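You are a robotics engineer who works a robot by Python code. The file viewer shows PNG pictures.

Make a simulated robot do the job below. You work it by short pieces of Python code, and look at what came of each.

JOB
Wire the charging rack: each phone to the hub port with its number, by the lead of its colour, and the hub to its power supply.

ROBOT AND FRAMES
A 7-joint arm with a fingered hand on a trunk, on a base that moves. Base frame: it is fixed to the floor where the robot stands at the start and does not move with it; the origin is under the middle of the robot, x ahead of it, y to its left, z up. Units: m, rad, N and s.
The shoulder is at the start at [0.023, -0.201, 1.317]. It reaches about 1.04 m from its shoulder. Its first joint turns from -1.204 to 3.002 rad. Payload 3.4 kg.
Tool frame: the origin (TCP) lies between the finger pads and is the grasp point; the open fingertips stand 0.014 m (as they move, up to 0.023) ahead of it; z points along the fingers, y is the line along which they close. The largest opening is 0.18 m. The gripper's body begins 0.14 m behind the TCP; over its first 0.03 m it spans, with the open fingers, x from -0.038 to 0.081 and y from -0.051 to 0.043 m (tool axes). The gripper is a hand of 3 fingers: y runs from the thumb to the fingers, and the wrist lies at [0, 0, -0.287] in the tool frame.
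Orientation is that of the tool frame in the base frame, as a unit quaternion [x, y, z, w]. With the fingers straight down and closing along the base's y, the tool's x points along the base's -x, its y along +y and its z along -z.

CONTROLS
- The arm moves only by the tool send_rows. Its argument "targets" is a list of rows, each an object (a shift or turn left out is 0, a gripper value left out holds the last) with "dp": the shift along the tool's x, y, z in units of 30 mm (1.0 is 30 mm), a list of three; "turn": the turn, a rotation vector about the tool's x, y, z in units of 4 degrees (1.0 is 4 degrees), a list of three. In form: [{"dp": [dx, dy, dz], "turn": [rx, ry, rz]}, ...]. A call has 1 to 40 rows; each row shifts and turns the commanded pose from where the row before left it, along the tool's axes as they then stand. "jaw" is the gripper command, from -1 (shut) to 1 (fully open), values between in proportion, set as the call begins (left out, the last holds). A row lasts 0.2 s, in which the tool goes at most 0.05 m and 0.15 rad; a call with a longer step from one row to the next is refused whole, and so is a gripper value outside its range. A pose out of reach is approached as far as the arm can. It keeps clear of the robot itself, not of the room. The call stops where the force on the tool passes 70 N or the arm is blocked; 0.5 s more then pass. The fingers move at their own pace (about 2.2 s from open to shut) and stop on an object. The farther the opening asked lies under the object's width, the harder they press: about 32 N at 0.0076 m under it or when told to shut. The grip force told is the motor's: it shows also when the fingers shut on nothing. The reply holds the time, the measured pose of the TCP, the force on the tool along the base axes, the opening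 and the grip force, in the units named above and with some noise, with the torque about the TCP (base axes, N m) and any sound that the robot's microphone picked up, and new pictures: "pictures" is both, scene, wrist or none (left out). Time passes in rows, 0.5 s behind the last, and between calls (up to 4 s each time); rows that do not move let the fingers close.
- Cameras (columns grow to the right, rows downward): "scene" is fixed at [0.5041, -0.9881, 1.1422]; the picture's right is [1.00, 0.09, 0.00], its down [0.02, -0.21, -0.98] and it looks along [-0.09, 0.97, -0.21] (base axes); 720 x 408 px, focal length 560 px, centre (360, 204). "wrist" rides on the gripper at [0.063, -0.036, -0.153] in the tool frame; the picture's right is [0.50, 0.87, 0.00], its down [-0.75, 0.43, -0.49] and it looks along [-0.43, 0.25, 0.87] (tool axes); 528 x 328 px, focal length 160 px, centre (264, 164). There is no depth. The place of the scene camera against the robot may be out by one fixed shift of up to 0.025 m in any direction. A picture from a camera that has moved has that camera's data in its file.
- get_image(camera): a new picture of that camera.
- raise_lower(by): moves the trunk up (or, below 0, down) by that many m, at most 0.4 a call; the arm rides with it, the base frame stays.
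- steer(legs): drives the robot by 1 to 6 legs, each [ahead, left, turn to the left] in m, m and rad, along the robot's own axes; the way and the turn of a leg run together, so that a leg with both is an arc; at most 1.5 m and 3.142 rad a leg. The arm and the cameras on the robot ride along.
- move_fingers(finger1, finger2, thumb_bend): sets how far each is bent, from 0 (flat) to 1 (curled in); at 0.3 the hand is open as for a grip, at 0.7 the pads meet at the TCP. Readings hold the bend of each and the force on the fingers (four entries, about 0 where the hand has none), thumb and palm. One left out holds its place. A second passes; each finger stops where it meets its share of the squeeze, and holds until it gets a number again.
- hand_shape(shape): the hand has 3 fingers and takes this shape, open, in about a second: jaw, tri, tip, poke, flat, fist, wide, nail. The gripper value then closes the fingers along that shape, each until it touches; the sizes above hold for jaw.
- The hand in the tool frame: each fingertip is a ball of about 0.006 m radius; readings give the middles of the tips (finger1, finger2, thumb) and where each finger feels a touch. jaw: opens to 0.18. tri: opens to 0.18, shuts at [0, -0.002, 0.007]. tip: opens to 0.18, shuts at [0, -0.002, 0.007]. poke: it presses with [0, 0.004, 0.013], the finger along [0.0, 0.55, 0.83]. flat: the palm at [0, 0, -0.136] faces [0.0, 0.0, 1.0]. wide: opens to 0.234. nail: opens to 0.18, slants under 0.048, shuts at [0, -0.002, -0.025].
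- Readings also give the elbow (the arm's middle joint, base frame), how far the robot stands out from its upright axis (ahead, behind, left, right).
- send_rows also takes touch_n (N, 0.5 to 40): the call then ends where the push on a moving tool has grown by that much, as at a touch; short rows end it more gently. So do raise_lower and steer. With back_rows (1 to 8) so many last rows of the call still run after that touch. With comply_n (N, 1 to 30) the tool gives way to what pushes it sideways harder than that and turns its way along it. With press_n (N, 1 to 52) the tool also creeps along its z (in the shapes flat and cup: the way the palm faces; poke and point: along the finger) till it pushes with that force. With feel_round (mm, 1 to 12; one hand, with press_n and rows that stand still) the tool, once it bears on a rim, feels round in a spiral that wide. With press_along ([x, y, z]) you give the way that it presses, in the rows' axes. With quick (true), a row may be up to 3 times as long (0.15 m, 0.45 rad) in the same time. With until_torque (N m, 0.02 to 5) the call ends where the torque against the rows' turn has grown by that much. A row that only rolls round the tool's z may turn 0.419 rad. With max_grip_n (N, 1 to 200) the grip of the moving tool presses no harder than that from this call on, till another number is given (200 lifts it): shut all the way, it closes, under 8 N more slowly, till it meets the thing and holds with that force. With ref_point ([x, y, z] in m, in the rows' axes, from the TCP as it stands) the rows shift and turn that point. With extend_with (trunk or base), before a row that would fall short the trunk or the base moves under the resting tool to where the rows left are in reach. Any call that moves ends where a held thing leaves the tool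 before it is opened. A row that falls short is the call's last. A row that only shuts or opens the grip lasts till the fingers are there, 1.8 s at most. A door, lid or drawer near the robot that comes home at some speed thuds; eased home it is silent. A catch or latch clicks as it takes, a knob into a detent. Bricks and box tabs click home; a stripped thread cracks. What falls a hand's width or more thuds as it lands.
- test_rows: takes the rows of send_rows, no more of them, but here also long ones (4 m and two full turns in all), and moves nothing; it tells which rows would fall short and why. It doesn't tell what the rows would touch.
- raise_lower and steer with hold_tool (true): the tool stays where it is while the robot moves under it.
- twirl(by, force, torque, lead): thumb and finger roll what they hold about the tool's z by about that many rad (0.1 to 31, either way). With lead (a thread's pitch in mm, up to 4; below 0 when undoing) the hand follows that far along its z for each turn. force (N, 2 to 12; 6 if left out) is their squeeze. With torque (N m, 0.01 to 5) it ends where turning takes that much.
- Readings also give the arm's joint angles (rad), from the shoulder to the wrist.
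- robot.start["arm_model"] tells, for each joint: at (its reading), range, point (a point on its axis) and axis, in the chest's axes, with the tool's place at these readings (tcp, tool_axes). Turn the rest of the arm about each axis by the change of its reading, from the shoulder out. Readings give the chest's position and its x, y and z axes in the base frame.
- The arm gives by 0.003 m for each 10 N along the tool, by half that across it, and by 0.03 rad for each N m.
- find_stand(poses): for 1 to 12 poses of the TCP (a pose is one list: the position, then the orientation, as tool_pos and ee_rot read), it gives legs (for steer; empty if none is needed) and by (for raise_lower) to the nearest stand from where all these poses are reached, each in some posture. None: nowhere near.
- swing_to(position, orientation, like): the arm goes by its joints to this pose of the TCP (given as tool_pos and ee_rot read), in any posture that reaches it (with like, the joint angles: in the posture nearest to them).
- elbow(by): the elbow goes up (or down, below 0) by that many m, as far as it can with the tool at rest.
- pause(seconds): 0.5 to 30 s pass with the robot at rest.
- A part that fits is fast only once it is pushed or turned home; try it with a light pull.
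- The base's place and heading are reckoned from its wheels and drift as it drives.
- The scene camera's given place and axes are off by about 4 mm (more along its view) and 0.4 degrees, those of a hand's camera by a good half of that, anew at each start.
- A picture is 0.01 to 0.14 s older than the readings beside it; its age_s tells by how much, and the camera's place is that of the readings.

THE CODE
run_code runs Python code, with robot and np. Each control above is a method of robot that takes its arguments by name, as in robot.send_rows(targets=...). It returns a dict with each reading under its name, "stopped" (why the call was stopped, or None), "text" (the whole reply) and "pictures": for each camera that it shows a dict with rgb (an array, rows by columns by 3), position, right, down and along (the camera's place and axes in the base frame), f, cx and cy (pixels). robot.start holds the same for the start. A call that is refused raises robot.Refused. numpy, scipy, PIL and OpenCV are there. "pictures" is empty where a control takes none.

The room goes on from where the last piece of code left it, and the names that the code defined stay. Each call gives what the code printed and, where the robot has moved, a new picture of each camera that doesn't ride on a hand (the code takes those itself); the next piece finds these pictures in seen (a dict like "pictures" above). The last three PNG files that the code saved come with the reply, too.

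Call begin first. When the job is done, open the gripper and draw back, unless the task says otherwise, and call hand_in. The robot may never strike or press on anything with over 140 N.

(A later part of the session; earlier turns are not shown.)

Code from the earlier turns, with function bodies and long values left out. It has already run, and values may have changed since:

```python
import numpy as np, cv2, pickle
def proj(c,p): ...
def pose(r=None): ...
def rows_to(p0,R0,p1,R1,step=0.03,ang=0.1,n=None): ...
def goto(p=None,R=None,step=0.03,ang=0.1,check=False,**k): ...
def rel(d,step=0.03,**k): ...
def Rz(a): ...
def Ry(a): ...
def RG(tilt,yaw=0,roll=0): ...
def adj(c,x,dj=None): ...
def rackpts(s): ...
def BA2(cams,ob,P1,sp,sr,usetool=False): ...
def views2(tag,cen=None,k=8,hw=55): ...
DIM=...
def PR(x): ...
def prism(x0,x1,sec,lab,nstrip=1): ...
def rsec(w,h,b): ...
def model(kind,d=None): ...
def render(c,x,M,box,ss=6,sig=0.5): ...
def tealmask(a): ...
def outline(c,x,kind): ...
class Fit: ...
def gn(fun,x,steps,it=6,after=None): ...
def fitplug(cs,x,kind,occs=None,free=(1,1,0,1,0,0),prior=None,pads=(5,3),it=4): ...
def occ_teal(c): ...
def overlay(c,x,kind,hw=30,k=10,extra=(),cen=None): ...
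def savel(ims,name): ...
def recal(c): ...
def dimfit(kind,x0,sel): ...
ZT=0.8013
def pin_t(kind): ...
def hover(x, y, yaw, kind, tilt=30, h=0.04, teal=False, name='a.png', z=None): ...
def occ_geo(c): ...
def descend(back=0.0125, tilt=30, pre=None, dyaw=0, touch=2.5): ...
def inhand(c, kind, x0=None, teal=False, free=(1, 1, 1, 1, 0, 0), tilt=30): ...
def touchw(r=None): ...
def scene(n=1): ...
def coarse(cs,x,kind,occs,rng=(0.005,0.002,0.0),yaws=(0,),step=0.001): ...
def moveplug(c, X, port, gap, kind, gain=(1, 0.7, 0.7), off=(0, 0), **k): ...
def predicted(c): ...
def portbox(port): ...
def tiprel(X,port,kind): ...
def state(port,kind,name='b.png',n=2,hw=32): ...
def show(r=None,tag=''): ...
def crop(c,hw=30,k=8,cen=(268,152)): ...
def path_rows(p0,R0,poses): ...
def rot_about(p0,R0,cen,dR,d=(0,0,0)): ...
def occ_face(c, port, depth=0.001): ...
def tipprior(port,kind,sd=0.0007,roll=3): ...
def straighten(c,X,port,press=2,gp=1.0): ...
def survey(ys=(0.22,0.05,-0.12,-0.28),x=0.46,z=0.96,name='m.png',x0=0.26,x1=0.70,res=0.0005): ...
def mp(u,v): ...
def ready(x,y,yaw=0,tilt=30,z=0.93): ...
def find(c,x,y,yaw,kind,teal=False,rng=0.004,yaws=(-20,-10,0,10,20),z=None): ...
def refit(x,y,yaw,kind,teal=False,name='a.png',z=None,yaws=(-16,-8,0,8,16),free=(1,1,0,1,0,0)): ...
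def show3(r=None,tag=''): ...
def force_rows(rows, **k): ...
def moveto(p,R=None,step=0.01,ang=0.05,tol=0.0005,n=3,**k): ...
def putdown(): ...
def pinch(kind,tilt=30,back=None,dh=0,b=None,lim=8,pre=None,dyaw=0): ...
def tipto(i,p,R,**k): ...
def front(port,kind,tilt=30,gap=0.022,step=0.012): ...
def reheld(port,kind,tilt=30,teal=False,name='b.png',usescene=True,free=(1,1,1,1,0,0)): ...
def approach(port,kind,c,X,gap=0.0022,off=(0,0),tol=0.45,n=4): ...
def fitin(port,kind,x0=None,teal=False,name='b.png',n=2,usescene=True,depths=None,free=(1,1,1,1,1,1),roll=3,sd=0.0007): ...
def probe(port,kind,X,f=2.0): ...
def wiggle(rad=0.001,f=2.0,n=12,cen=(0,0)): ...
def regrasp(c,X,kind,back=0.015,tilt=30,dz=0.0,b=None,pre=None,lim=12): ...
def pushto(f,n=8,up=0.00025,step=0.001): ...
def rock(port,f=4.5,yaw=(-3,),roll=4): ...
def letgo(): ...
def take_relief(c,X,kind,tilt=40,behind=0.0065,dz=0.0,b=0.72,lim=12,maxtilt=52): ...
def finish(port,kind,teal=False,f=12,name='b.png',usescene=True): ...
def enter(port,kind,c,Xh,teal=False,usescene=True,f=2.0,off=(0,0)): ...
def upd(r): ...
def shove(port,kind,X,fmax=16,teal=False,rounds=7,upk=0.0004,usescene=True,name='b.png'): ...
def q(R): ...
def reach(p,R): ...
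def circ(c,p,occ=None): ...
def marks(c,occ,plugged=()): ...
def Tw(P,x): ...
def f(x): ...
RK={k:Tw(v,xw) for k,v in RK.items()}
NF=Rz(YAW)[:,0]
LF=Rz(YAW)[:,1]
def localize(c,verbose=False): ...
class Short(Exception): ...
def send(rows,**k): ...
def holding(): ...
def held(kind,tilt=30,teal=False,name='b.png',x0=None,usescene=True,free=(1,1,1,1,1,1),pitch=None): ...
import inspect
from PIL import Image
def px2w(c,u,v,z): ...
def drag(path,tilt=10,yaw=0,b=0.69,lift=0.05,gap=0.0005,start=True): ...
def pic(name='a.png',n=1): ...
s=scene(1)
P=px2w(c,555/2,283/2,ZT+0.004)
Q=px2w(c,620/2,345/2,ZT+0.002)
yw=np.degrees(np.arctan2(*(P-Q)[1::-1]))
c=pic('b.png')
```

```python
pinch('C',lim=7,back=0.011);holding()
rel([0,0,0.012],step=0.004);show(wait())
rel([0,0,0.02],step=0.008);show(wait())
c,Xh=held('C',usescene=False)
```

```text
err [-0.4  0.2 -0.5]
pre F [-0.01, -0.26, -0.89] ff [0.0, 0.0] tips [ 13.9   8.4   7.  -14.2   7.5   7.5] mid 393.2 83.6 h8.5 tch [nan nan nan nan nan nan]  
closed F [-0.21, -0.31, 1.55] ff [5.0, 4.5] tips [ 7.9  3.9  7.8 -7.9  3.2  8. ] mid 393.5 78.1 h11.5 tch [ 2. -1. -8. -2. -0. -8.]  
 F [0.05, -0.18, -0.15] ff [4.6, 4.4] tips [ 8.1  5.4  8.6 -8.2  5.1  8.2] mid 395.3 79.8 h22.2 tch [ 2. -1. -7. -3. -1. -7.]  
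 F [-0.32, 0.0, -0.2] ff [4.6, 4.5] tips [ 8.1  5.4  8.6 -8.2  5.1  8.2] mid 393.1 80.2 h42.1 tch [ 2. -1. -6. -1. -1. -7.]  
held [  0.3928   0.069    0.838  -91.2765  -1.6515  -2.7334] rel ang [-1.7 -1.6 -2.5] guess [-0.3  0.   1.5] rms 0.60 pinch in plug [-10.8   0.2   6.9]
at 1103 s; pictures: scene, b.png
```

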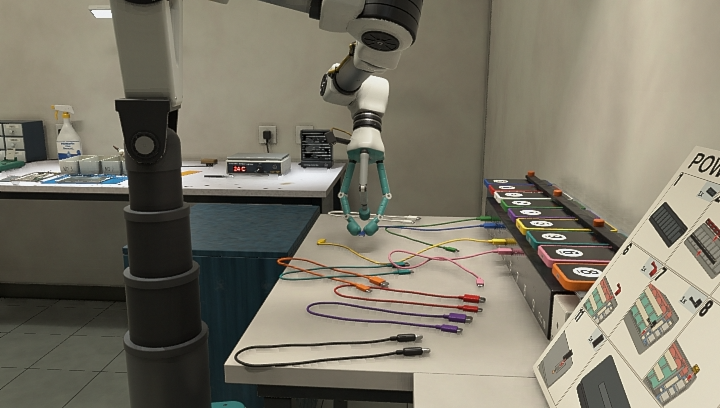

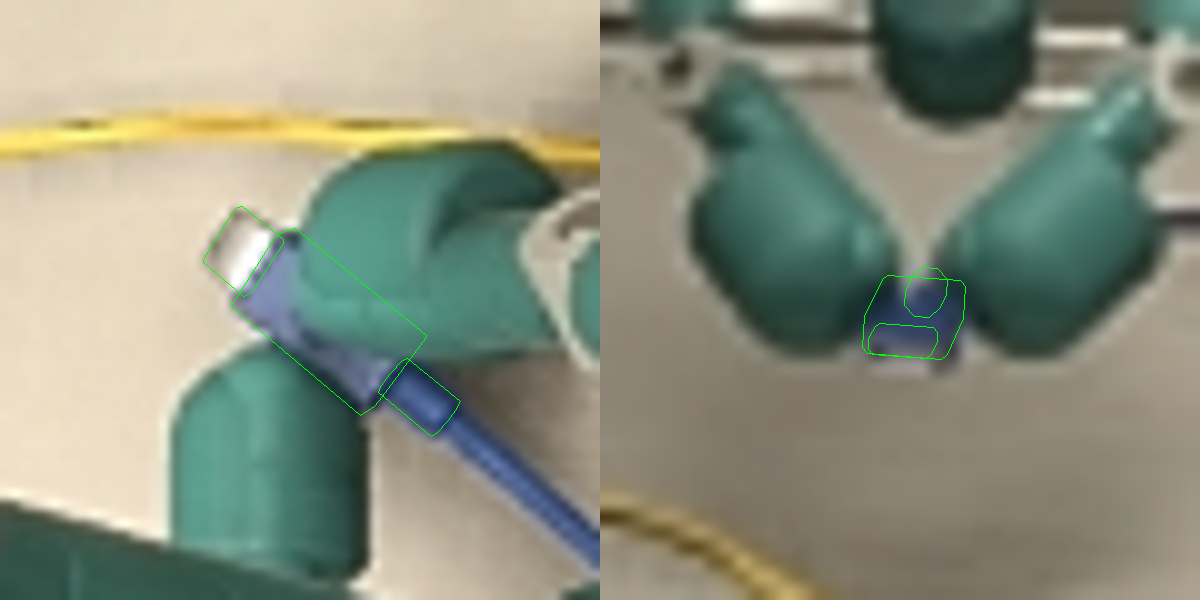

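```python
print(reach(RK['blue']+[-0.02,0,0.015],RG(30,0)), RK['blue'])
goto(np.array([0.46,0.10,0.91]),RG(30,-60),step=0.012,ang=0.05);show(wait());holding()
goto(np.array([0.55,0.16,0.94]),RG(30,-15),step=0.012,ang=0.05);show(wait());holding()
c=pic('a.png')
goto(np.array([0.57,0.25,0.94]),RG(30,0),step=0.012,ang=0.05);show(wait());holding()
c=pic('b.png')
```

```text
every row is in reach [0.6591 0.3227 0.899 ]
 F [-0.01, 0.12, 0.29] ff [4.6, 4.4] tips [ 8.2  6.1  8.4 -8.2  5.1  8.2] mid 459.6 99.9 h98.2 tch [ 2. -0. -8. -1. -1. -7.]  
 F [0.05, -0.24, 0.21] ff [4.7, 4.4] tips [ 8.2  6.1  8.4 -8.2  5.1  8.2] mid 550.8 160.6 h129.2 tch [ 2.  3. -8.  1. -3. -7.]  
 F [0.12, 0.23, -0.31] ff [4.8, 4.4] tips [ 8.2  6.1  8.4 -8.2  5.1  8.2] mid 570.1 249.3 h128.4 tch [ 2.  3. -7.  1. -2. -8.]
at 1113 s; pictures: scene, a.png, b.png
```

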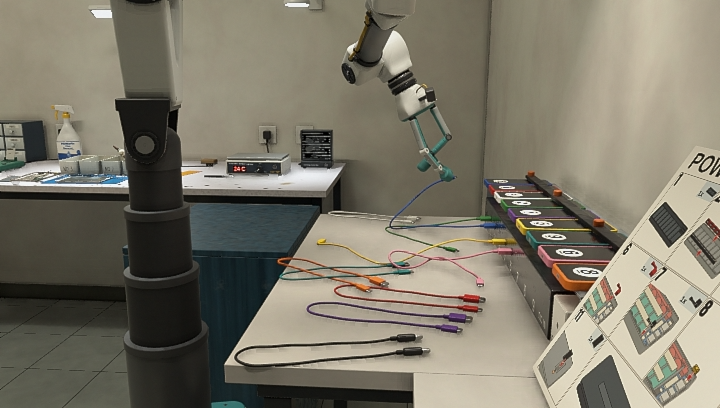

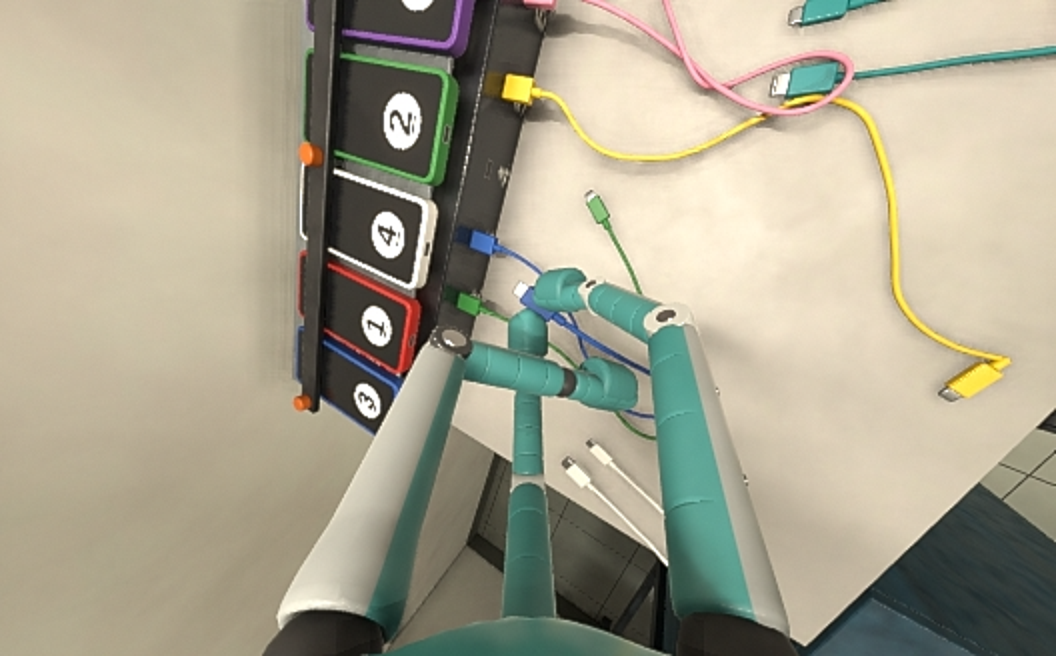

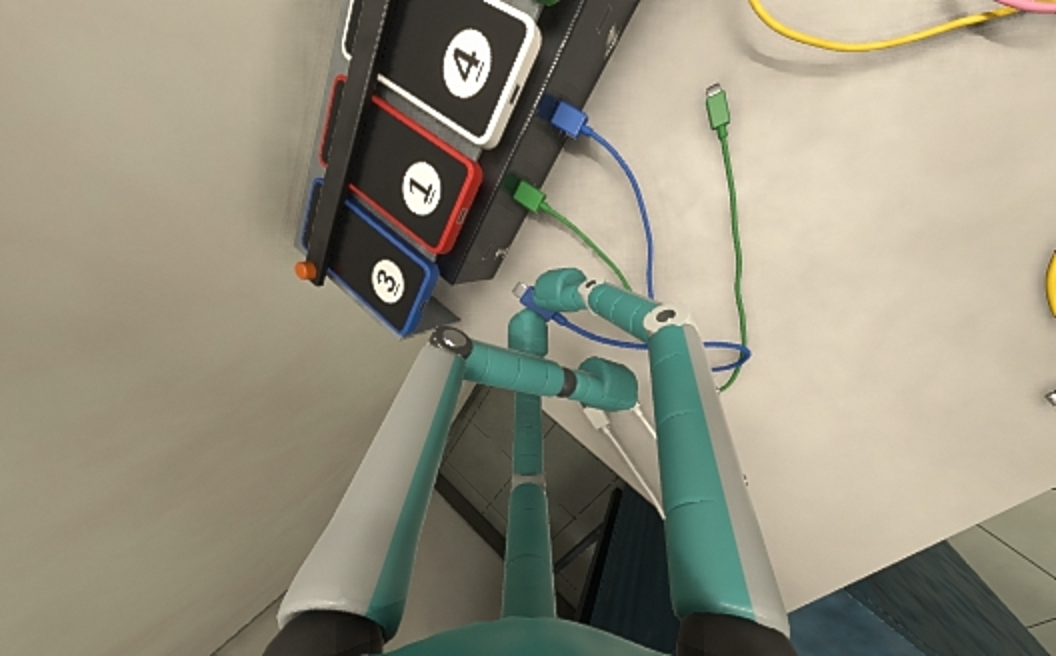

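```python
goto(np.array([0.59,0.32,0.925]),RG(30,0),step=0.01,ang=0.05);show(wait());holding()
front('blue','C',gap=0.018)
c=localize(look(2),False);x0=predicted(c)
c,Xh=held('C',x0=x0)
c_=pic('a.png')
```

```text
F [-0.07, 0.29, 0.1] ff [4.8, 4.3] tips [ 8.4  5.4  8.6 -8.2  5.1  8.2] mid 588.7 318.8 h111.9 tch [ 1.  3. -8.  1. -2. -7.]  
front F [0.12, 0.07, -0.15] ff [4.7, 4.4] tips [ 8.4  5.4  8.6 -8.2  5.1  8.2] mid 623.1 323.8 h105.0 tch [ 1.  3. -8.  1. -2. -7.]  
held [ 0.6364  0.3244  0.899   2.851  -3.7955 -4.0297] rel ang [ 2.2 -3.7 -3.8] guess [-0.3  0.   1.5] rms 0.35 pinch in plug [-11.2  -0.7   8.6]
at 1117 s; pictures: scene, b.png, a.png
```

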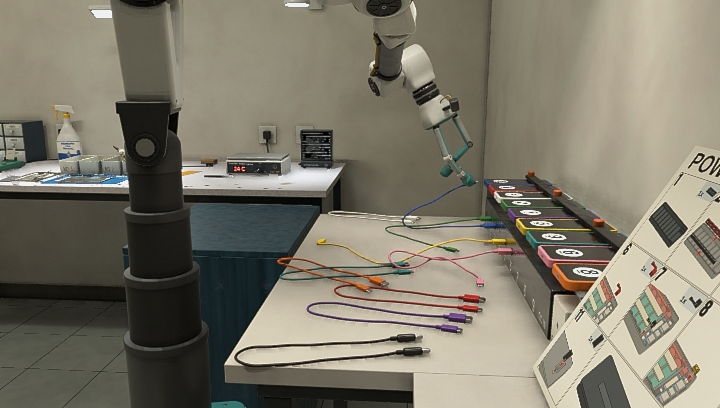

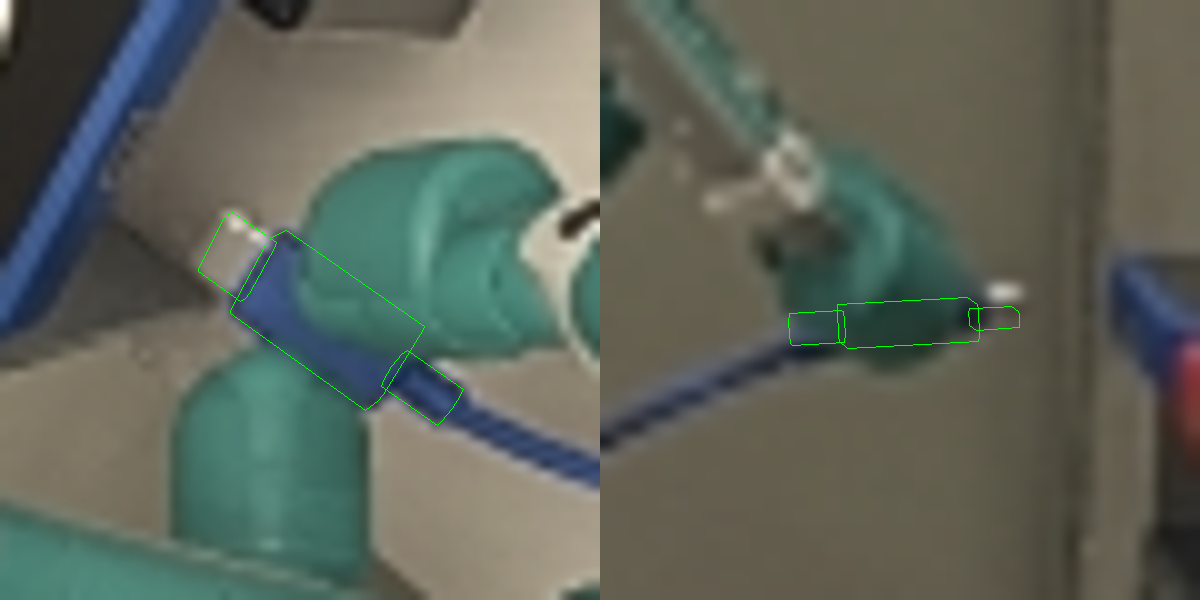

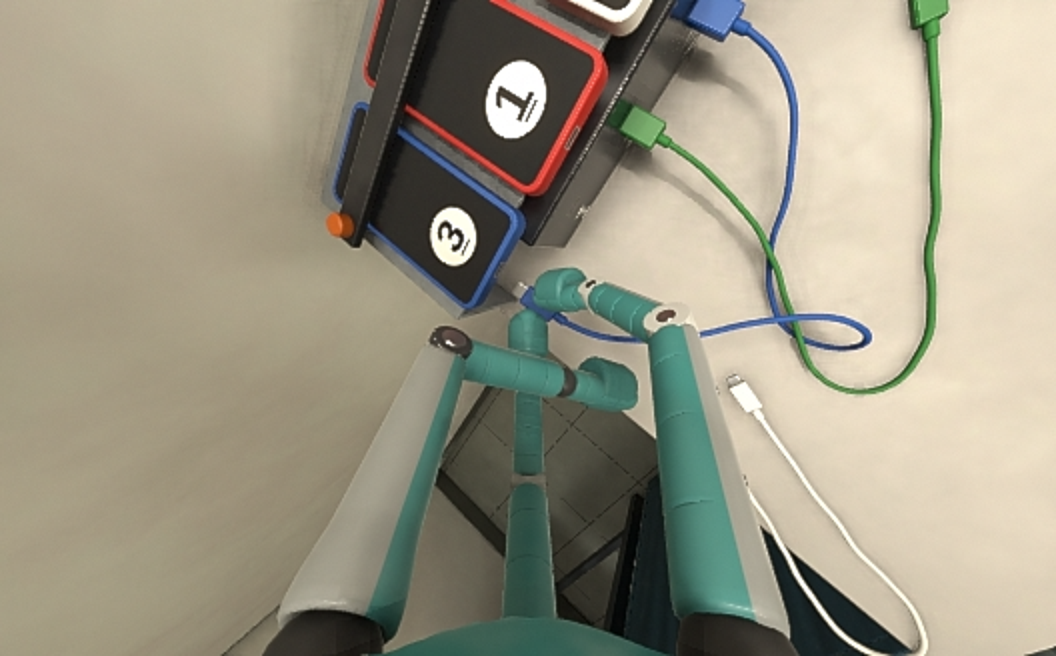

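```python
import time
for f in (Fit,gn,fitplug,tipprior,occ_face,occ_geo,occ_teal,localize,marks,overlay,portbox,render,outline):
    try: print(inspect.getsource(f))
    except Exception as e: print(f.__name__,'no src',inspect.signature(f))
s=scene(3);c=localize(look(2))
con=np.nanmean(touchw(),0)-pose()[0]+c['p'];print(con)
x0=Xh.copy();x0[4]=-15;x0[:3]=con+PR(x0)@[0.012,0,0]
c,Xh=held('C',x0=x0,pitch=-15)
```

```text
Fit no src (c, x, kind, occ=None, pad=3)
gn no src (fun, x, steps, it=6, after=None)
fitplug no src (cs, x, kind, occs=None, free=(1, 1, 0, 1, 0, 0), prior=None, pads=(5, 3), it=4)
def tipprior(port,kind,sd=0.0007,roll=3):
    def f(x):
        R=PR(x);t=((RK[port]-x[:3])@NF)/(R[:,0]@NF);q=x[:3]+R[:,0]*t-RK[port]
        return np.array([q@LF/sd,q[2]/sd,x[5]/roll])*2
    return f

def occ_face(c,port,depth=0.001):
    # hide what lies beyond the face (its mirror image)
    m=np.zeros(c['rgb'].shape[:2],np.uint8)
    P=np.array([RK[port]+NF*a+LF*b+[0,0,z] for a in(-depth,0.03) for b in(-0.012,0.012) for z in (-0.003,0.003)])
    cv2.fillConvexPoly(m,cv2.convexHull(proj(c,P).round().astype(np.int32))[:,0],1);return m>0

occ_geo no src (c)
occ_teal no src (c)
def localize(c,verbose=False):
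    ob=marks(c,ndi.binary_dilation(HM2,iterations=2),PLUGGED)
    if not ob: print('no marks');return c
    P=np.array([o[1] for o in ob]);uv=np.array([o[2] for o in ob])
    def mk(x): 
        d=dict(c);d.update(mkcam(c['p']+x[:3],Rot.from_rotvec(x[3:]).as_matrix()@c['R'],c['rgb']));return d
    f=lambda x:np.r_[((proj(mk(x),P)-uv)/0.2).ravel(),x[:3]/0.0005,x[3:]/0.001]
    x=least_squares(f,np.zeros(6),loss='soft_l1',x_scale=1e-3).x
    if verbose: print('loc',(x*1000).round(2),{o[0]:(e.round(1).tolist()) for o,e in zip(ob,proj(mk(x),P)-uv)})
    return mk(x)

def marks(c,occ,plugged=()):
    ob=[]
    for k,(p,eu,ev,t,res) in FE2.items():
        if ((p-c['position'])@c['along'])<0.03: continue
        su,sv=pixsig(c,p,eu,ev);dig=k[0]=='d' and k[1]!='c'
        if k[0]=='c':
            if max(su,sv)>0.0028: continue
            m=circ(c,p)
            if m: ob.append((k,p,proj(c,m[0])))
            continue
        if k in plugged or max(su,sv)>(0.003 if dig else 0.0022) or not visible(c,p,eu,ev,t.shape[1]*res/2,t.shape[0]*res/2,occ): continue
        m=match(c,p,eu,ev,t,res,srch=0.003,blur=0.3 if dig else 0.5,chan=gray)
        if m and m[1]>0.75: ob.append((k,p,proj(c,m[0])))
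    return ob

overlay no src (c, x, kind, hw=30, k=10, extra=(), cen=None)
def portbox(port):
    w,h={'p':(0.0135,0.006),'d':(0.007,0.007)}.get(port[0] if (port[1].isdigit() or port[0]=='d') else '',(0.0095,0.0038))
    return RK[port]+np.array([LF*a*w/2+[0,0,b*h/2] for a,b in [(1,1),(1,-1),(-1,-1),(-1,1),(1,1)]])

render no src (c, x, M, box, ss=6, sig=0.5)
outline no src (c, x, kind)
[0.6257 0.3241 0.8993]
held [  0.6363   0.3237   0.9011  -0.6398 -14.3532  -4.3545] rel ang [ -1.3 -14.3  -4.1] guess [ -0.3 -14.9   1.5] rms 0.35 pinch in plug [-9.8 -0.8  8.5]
at 1117 s; pictures: b.png
```

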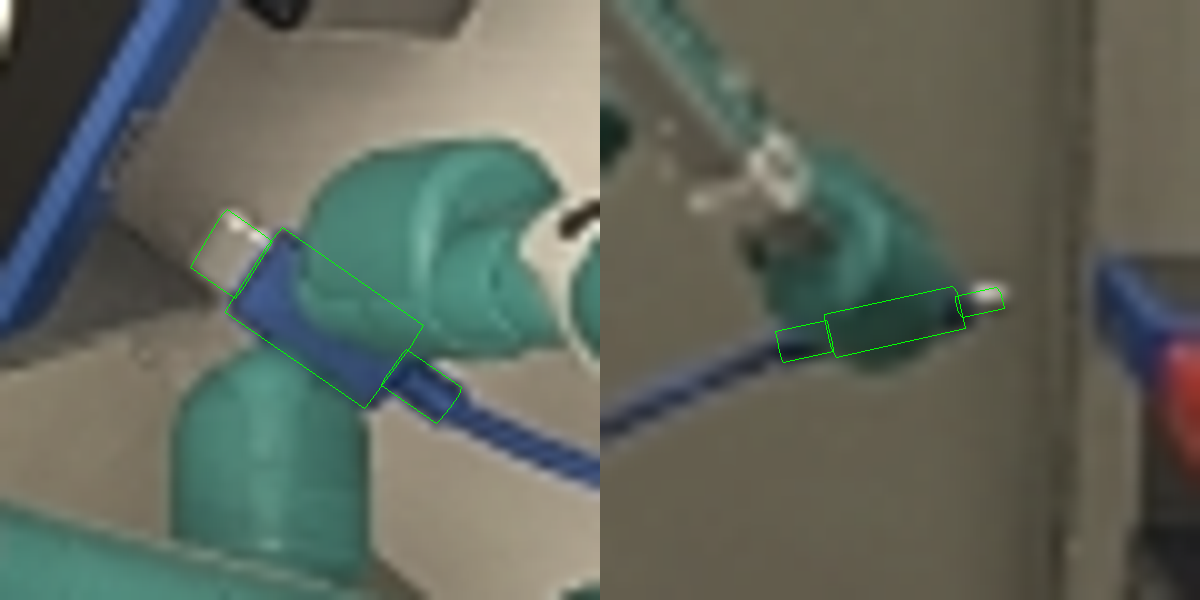

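```python
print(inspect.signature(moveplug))
moveplug(c,Xh,'blue',0.005,'C');show(wait())
def view2(port,kind,X=None,name='b.png',n=3,hw=24,hs=14):
    s=scene(n);c=localize(look(2),False)
    if X is None: X=predicted(c)
    savel([overlay(c,X,kind,hw=hw,k=600//(2*hw),extra=[portbox(port)]),overlay(s,X,kind,hw=hs,k=600//(2*hs),extra=[portbox(port)])],name);print('tip',tiprel(X,port,kind).round(1),X[3:].round(1));return c,s,X
c,s,X=view2('blue','C')
```

```text
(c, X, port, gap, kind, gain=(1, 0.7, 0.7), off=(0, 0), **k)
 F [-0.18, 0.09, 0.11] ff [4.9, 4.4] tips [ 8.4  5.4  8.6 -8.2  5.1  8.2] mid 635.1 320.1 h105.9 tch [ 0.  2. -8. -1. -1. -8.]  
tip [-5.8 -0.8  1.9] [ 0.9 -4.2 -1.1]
at 1119 s; pictures: scene, b.png
```

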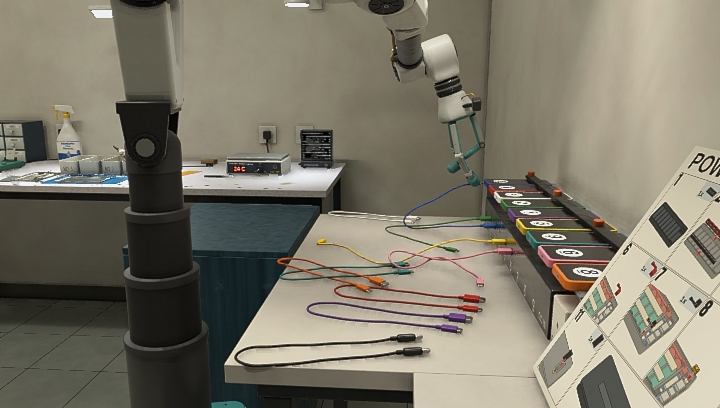

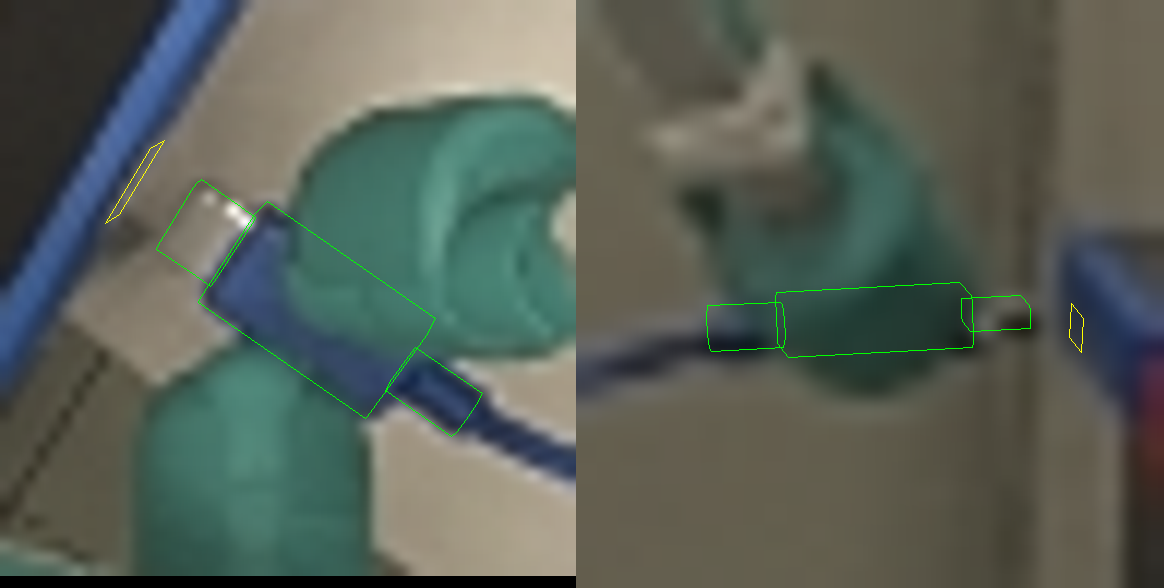

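```python
c,X=approach('blue','C',c,X,tol=0.5,off=(0,0.0005))
c,s,X=view2('blue','C',name='a.png')
probe('blue','C',X,1.6)
c,s,X=view2('blue','C')
```

```text
appr [-1.6  0.7 -0.4]
appr [-1.6  0.4 -0.1]
appr [-2.2 -0.4 -0.2]
appr [-2.1 -0.1  1.2]
tip [-2.1 -0.1  1.2] [ 0.9 -4.2 -1.2]
touch F [-0.45, 0.08, -0.18] ff [4.2, 4.1] tips [ 8.6  6.9  9.3 -8.4  6.2  7.8] mid 643.7 321.9 h104.5 tch [-0.  2. -7. -0. -3. -8.]  
more F [-0.89, -0.45, -0.44] ff [4.1, 4.1] tips [ 9.6  7.2  9.3 -7.   5.5  8.1] mid 644.1 320.6 h104.8 tch [-1.  3. -7. -0. -2. -8.]  
more F [-1.98, -0.88, 0.25] ff [4.4, 4.4] tips [ 9.6  7.2  9.3 -7.   7.1  8.2] mid 643.5 321.0 h104.5 tch [-0.  2. -7. -0. -2. -8.]  
tip [3.3 0.3 1.3] [ 0.9 -4.  -1.3]
at 1130 s; pictures: scene, a.png, b.png
```

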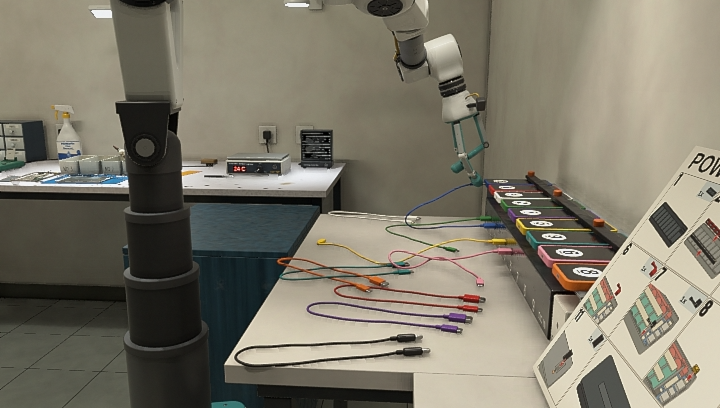

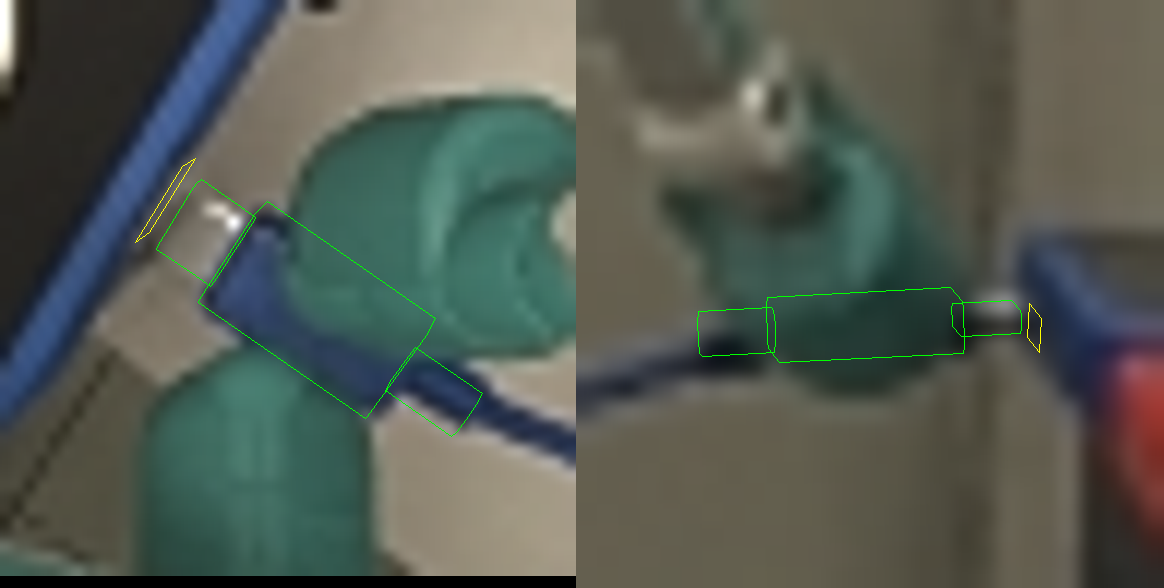

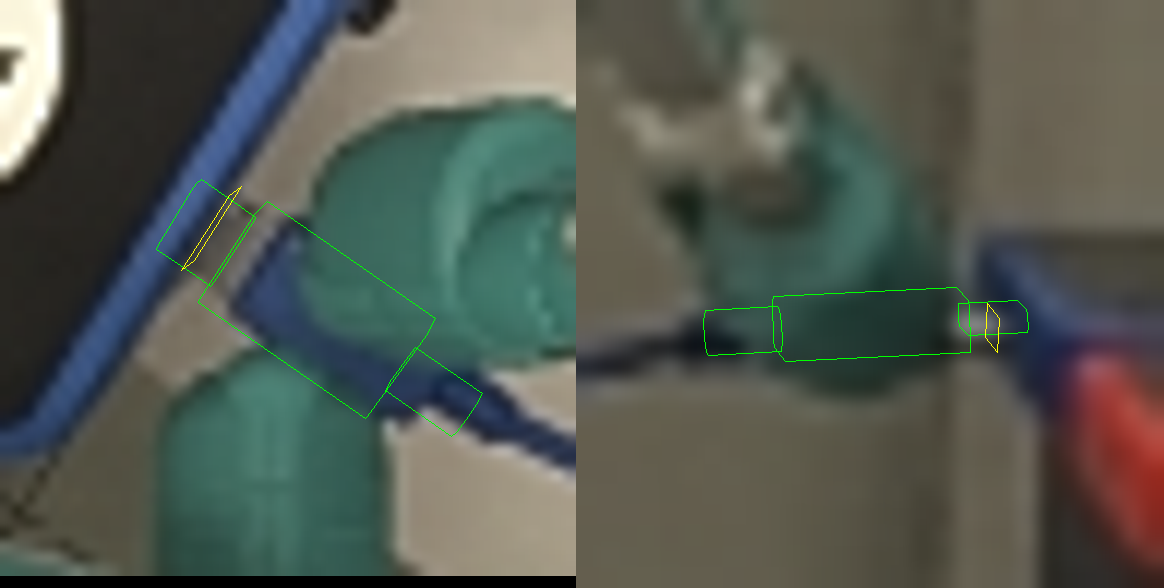

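```python
def wfit(port,kind,X0,name='b.png',teal=False,rng=0.004,yaws=(-12,-8,-4,0,4,8,12),hs=14,ns=3,tipz=True):
    # wrist-only fit, pitch and roll held; start from a grid along the plug
    s=scene(ns);c=localize(look(2),False);occ=[(occ_geo(c) if teal else occ_teal(c))|occ_face(c,port,0.0)]
    best=None
    for dx in np.arange(-rng,rng+1e-6,0.002):
        x=np.array(X0,float);x[:3]+=PR(x)[:,0]*dx
        x=coarse([c],x,kind,occ,rng=(0.001,0.002,0),yaws=yaws)
        x,rms=fitplug([c],x,kind,occ,free=(1,1,0,1,0,0),pads=(4,3))
        F=Fit(c,np.array(X0,float),kind,occ[0],7);cst=np.minimum(F.res(x,model(kind))**2,16).sum()
        if best is None or cst<best[0]: best=(cst,x,rms)
    X=best[1];print('wfit tip',tiprel(X,port,kind).round(1),X[3:].round(1),'rms %.2f'%best[2])
    savel([overlay(c,X,kind,hw=24,k=12,extra=[portbox(port)]),overlay(s,X,kind,hw=hs,k=600//(2*hs),extra=[portbox(port)])],name);return c,X
X0=X.copy();X0[:3]-=NF*0.003;X0[2]-=0.001
t=time.time();c,X=wfit('blue','C',X0,'a.png',rng=0.002);print(time.time()-t)
rock('blue',f=2.3,yaw=(-2,),roll=3)
c,X=wfit('blue','C',X,rng=0.002)
```

```text
wfit tip [-0.5  0.2  0.2] [ 2.8 -4.  -1.3] rms 0.36
4.117525100708008
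rock F [-2.69, -0.68, 0.01] ff [4.6, 4.3] tips [ 9.6  7.2  9.3 -7.   7.1  8.2] mid 645.3 319.7 h104.9 tch [-1.  2. -6. -0. -2. -8.]  
wfit tip [-0.2  1.2  0.1] [ 6.6 -4.  -1.3] rms 0.26
at 1134 s; pictures: scene, a.png, b.png
```

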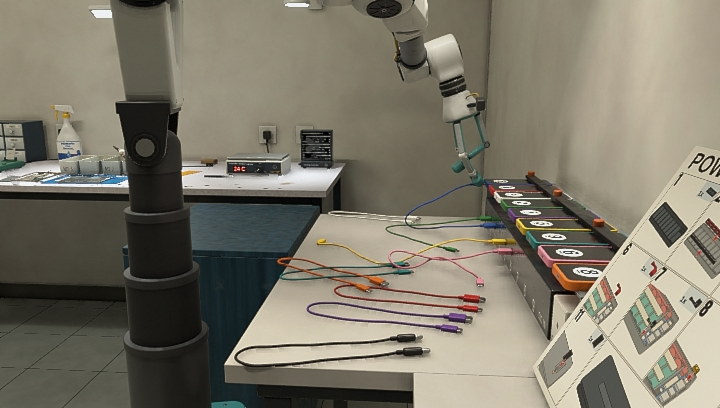

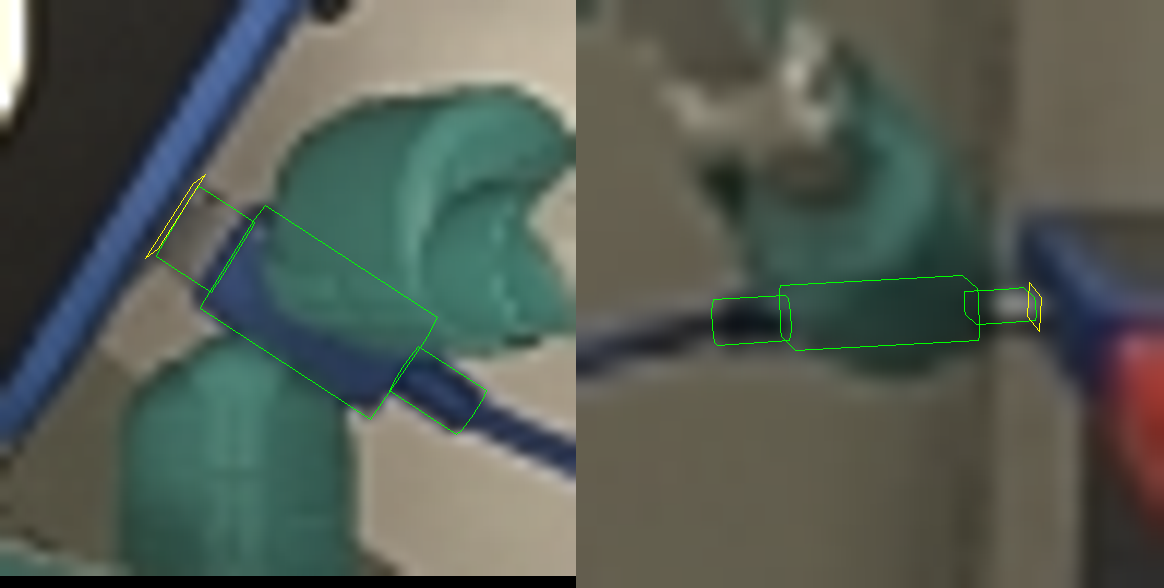

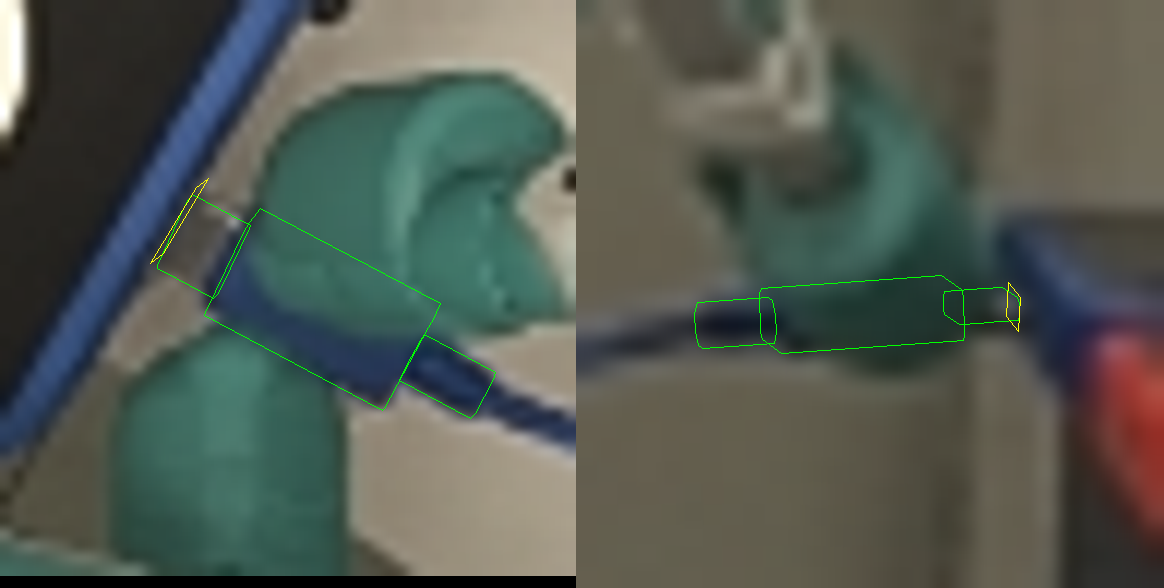

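```python
from PIL import ImageDraw
def topv(c,port,z,half=(0.045,0.012,0.016),k=16):
    # view from above on the plane z (relative to the port), face of the port to the top
    a=np.arange(half[1],-half[0],-0.001/k);b=np.arange(half[2],-half[2],-0.001/k)
    A,B=np.meshgrid(a,b,indexing='ij');P=RK[port]+A[...,None]*NF+B[...,None]*LF+[0,0,z]
    uv=proj(c,P.reshape(-1,3)).reshape(A.shape+(2,)).astype(np.float32)
    im=Image.fromarray(np.clip(cv2.remap(c['rgb'].astype(np.float32),uv[...,0]-OFF,uv[...,1]-OFF,cv2.INTER_CUBIC),0,255).astype(np.uint8));d=ImageDraw.Draw(im)
    for m in range(0,-45,-5):
        y=(half[1]*1000-m)*k;d.line([(0,y),(14 if m else im.size[0],y)],fill=(255,0,0));d.text((16,y-5),str(m),fill=(255,0,0));d.line([(im.size[0]-14,y),(im.size[0],y)],fill=(255,0,0))
    x=half[2]*1000*k;d.line([(x,0),(x,half[1]*1000*k)],fill=(255,0,0))
    return im
cc=look(1);u=proj(cc,np.array([cc['position']+np.array(cc['along'])]));print(u,cc['cx'],cc['cy'])
OFF=0.0
c1=localize(look(3));i1=topv(c1,'blue',0.0029)
rel(-NF*0.006,step=0.002);rel(LF*0.007,step=0.003);wait()
rel(NF*0.007,step=0.0005,touch_n=1.3);show(wait(),'face')
c2=localize(look(3));i2=topv(c2,'blue',0.0029)
W=Image.new('RGB',(i1.size[0]*2,i1.size[1]));W.paste(i1,(0,0));W.paste(i2,(i1.size[0],0));W.save('a.png')
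```

```text
[[264. 164.]] 264.0 164.0
face F [-0.72, -0.01, 0.17] ff [4.2, 4.4] tips [ 8.9  5.8  9.  -8.4  6.4  7.6] mid 645.6 327.5 h106.4 tch [-1.  1. -8. -1. -3. -7.]
at 1139 s; pictures: scene, a.png
```

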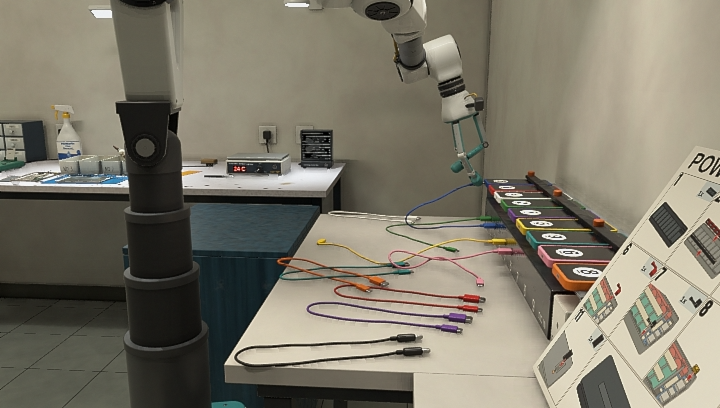

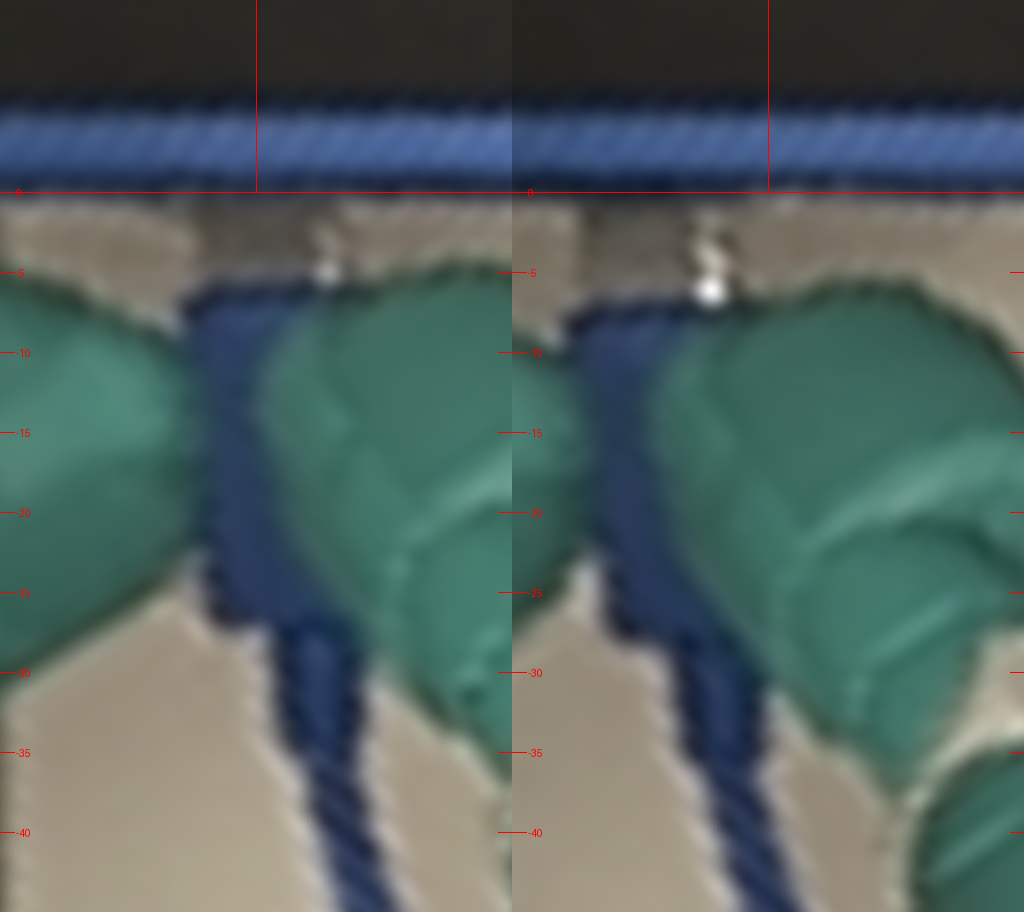

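```python
def tv(port,kind,name='a.png',n=3,side=True,X=None):
    s=scene(3) if side else None;c=localize(look(n));ims=[topv(c,port,DIM[kind]['H']/2,k=14)]
    if side: ims.append(sidev(s,port))
    W=Image.new('RGB',(sum(i.size[0] for i in ims),max(i.size[1] for i in ims)));x=0
    for i in ims: W.paste(i,(x,0));x+=i.size[0]
    W.save(name);return c
def sidev(s,port,half=(0.05,0.010,0.022),k=12,lat=0.0):
    a=np.arange(-half[0],half[1],0.001/k);b=np.arange(half[2],-half[2],-0.001/k)
    B,A=np.meshgrid(b,a,indexing='ij');P=RK[port]+A[...,None]*NF+B[...,None]*np.array([0,0,1.])+LF*lat
    uv=proj(s,P.reshape(-1,3)).reshape(A.shape+(2,)).astype(np.float32)
    im=Image.fromarray(np.clip(cv2.remap(s['rgb'].astype(np.float32)*1.3,uv[...,0],uv[...,1],cv2.INTER_CUBIC),0,255).astype(np.uint8));d=ImageDraw.Draw(im)
    y=half[2]*1000*k
    for m in range(0,-51,-5):
        x=(half[0]*1000+m)*k;d.line([(x,0),(x,14)],fill=(255,0,0));d.text((x-8,16),str(m),fill=(255,0,0));d.line([(x-5,y),(x+5,y)],fill=(255,255,0))
    for m in range(-20,21,5): d.line([(0,y-m*k),(12,y-m*k)],fill=(255,0,0));d.text((14,y-m*k-5),str(m),fill=(255,0,0))
    return im
rel(-NF*0.005,step=0.002)
p,R=pose();tipw=RK['blue']+LF*0.0075-NF*0.004
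p1,R1=rot_about(p,R,tipw,Rz(-8));goto(p1-LF*0.0075-[0,0,0.0008],R1,step=0.003,ang=0.03);show(wait())
c=tv('blue','C')
```

```text
F [0.05, -0.42, -0.26] ff [3.9, 4.0] tips [ 9.8  5.9  8.9 -7.4  6.3  7.9] mid 640.4 323.1 h104.6 tch [ 1.  4. -8. -2. -2. -8.]
at 1142 s; pictures: scene, a.png
```

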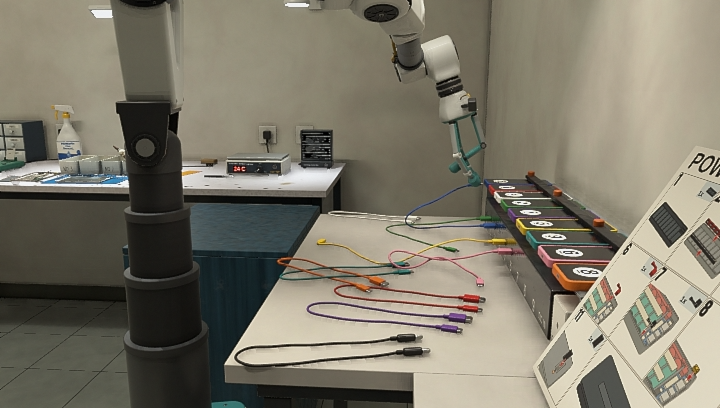

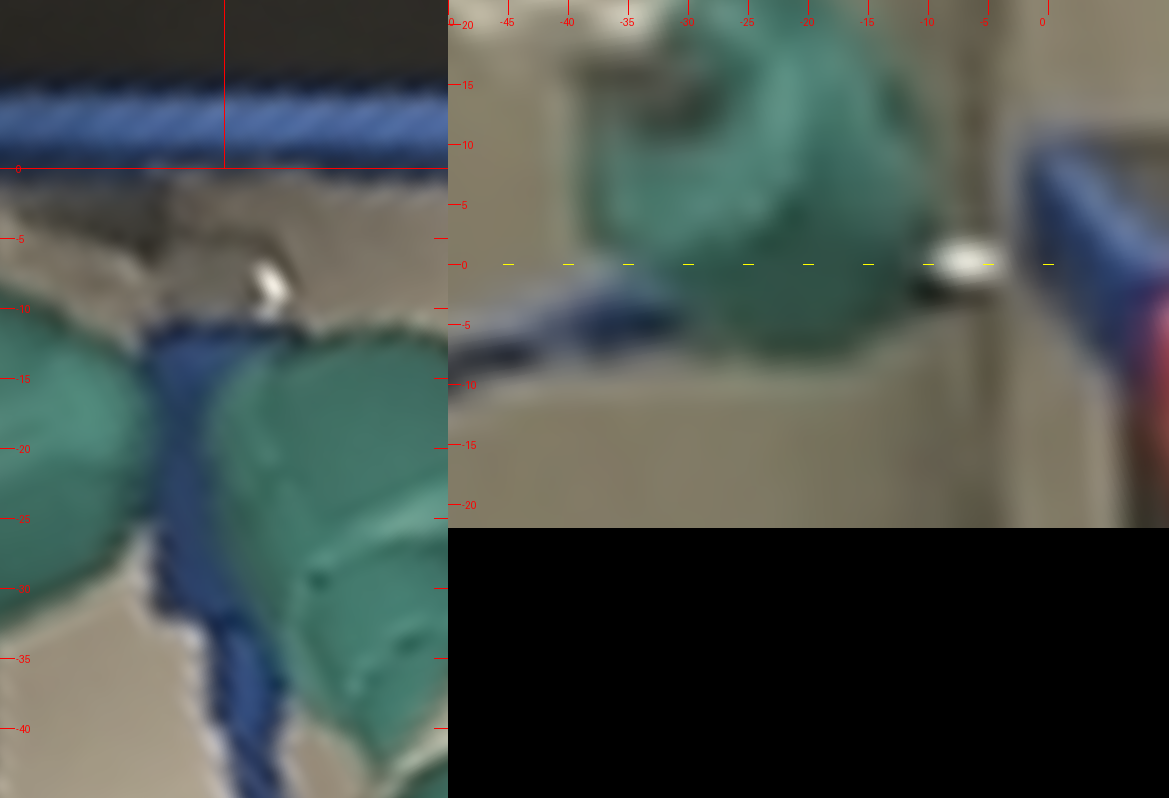

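```python
rel(-LF*0.0005+NF*0.002+[0,0,0.0003],step=0.002);wait()
rel(NF*0.007,step=0.0005,touch_n=1.5);show(wait(),'touch')
c=tv('blue','C','a.png')
p,R=pose();p1,R1=rot_about(p,R,RK['blue'],Ry(6))
send(rows_to(p,R,p1,R1,ang=0.012),press_n=2.0,press_along=list(R1.T@NF));show(wait(),'level')
c=tv('blue','C','b.png')
```

```text
touch F [-0.83, -0.72, -0.14] ff [4.7, 3.8] tips [ 9.   6.   8.9 -6.5  7.2  8.5] mid 644.7 322.9 h103.9 tch [ 0.  3. -8. -1. -1. -7.]  
level F [-1.51, -0.46, 0.09] ff [4.6, 4.3] tips [ 9.   4.6  9.1 -6.5  7.2  8.5] mid 646.7 321.0 h106.8 tch [-1.  2. -7. -3. -1. -7.]
at 1149 s; pictures: scene, a.png, b.png
```

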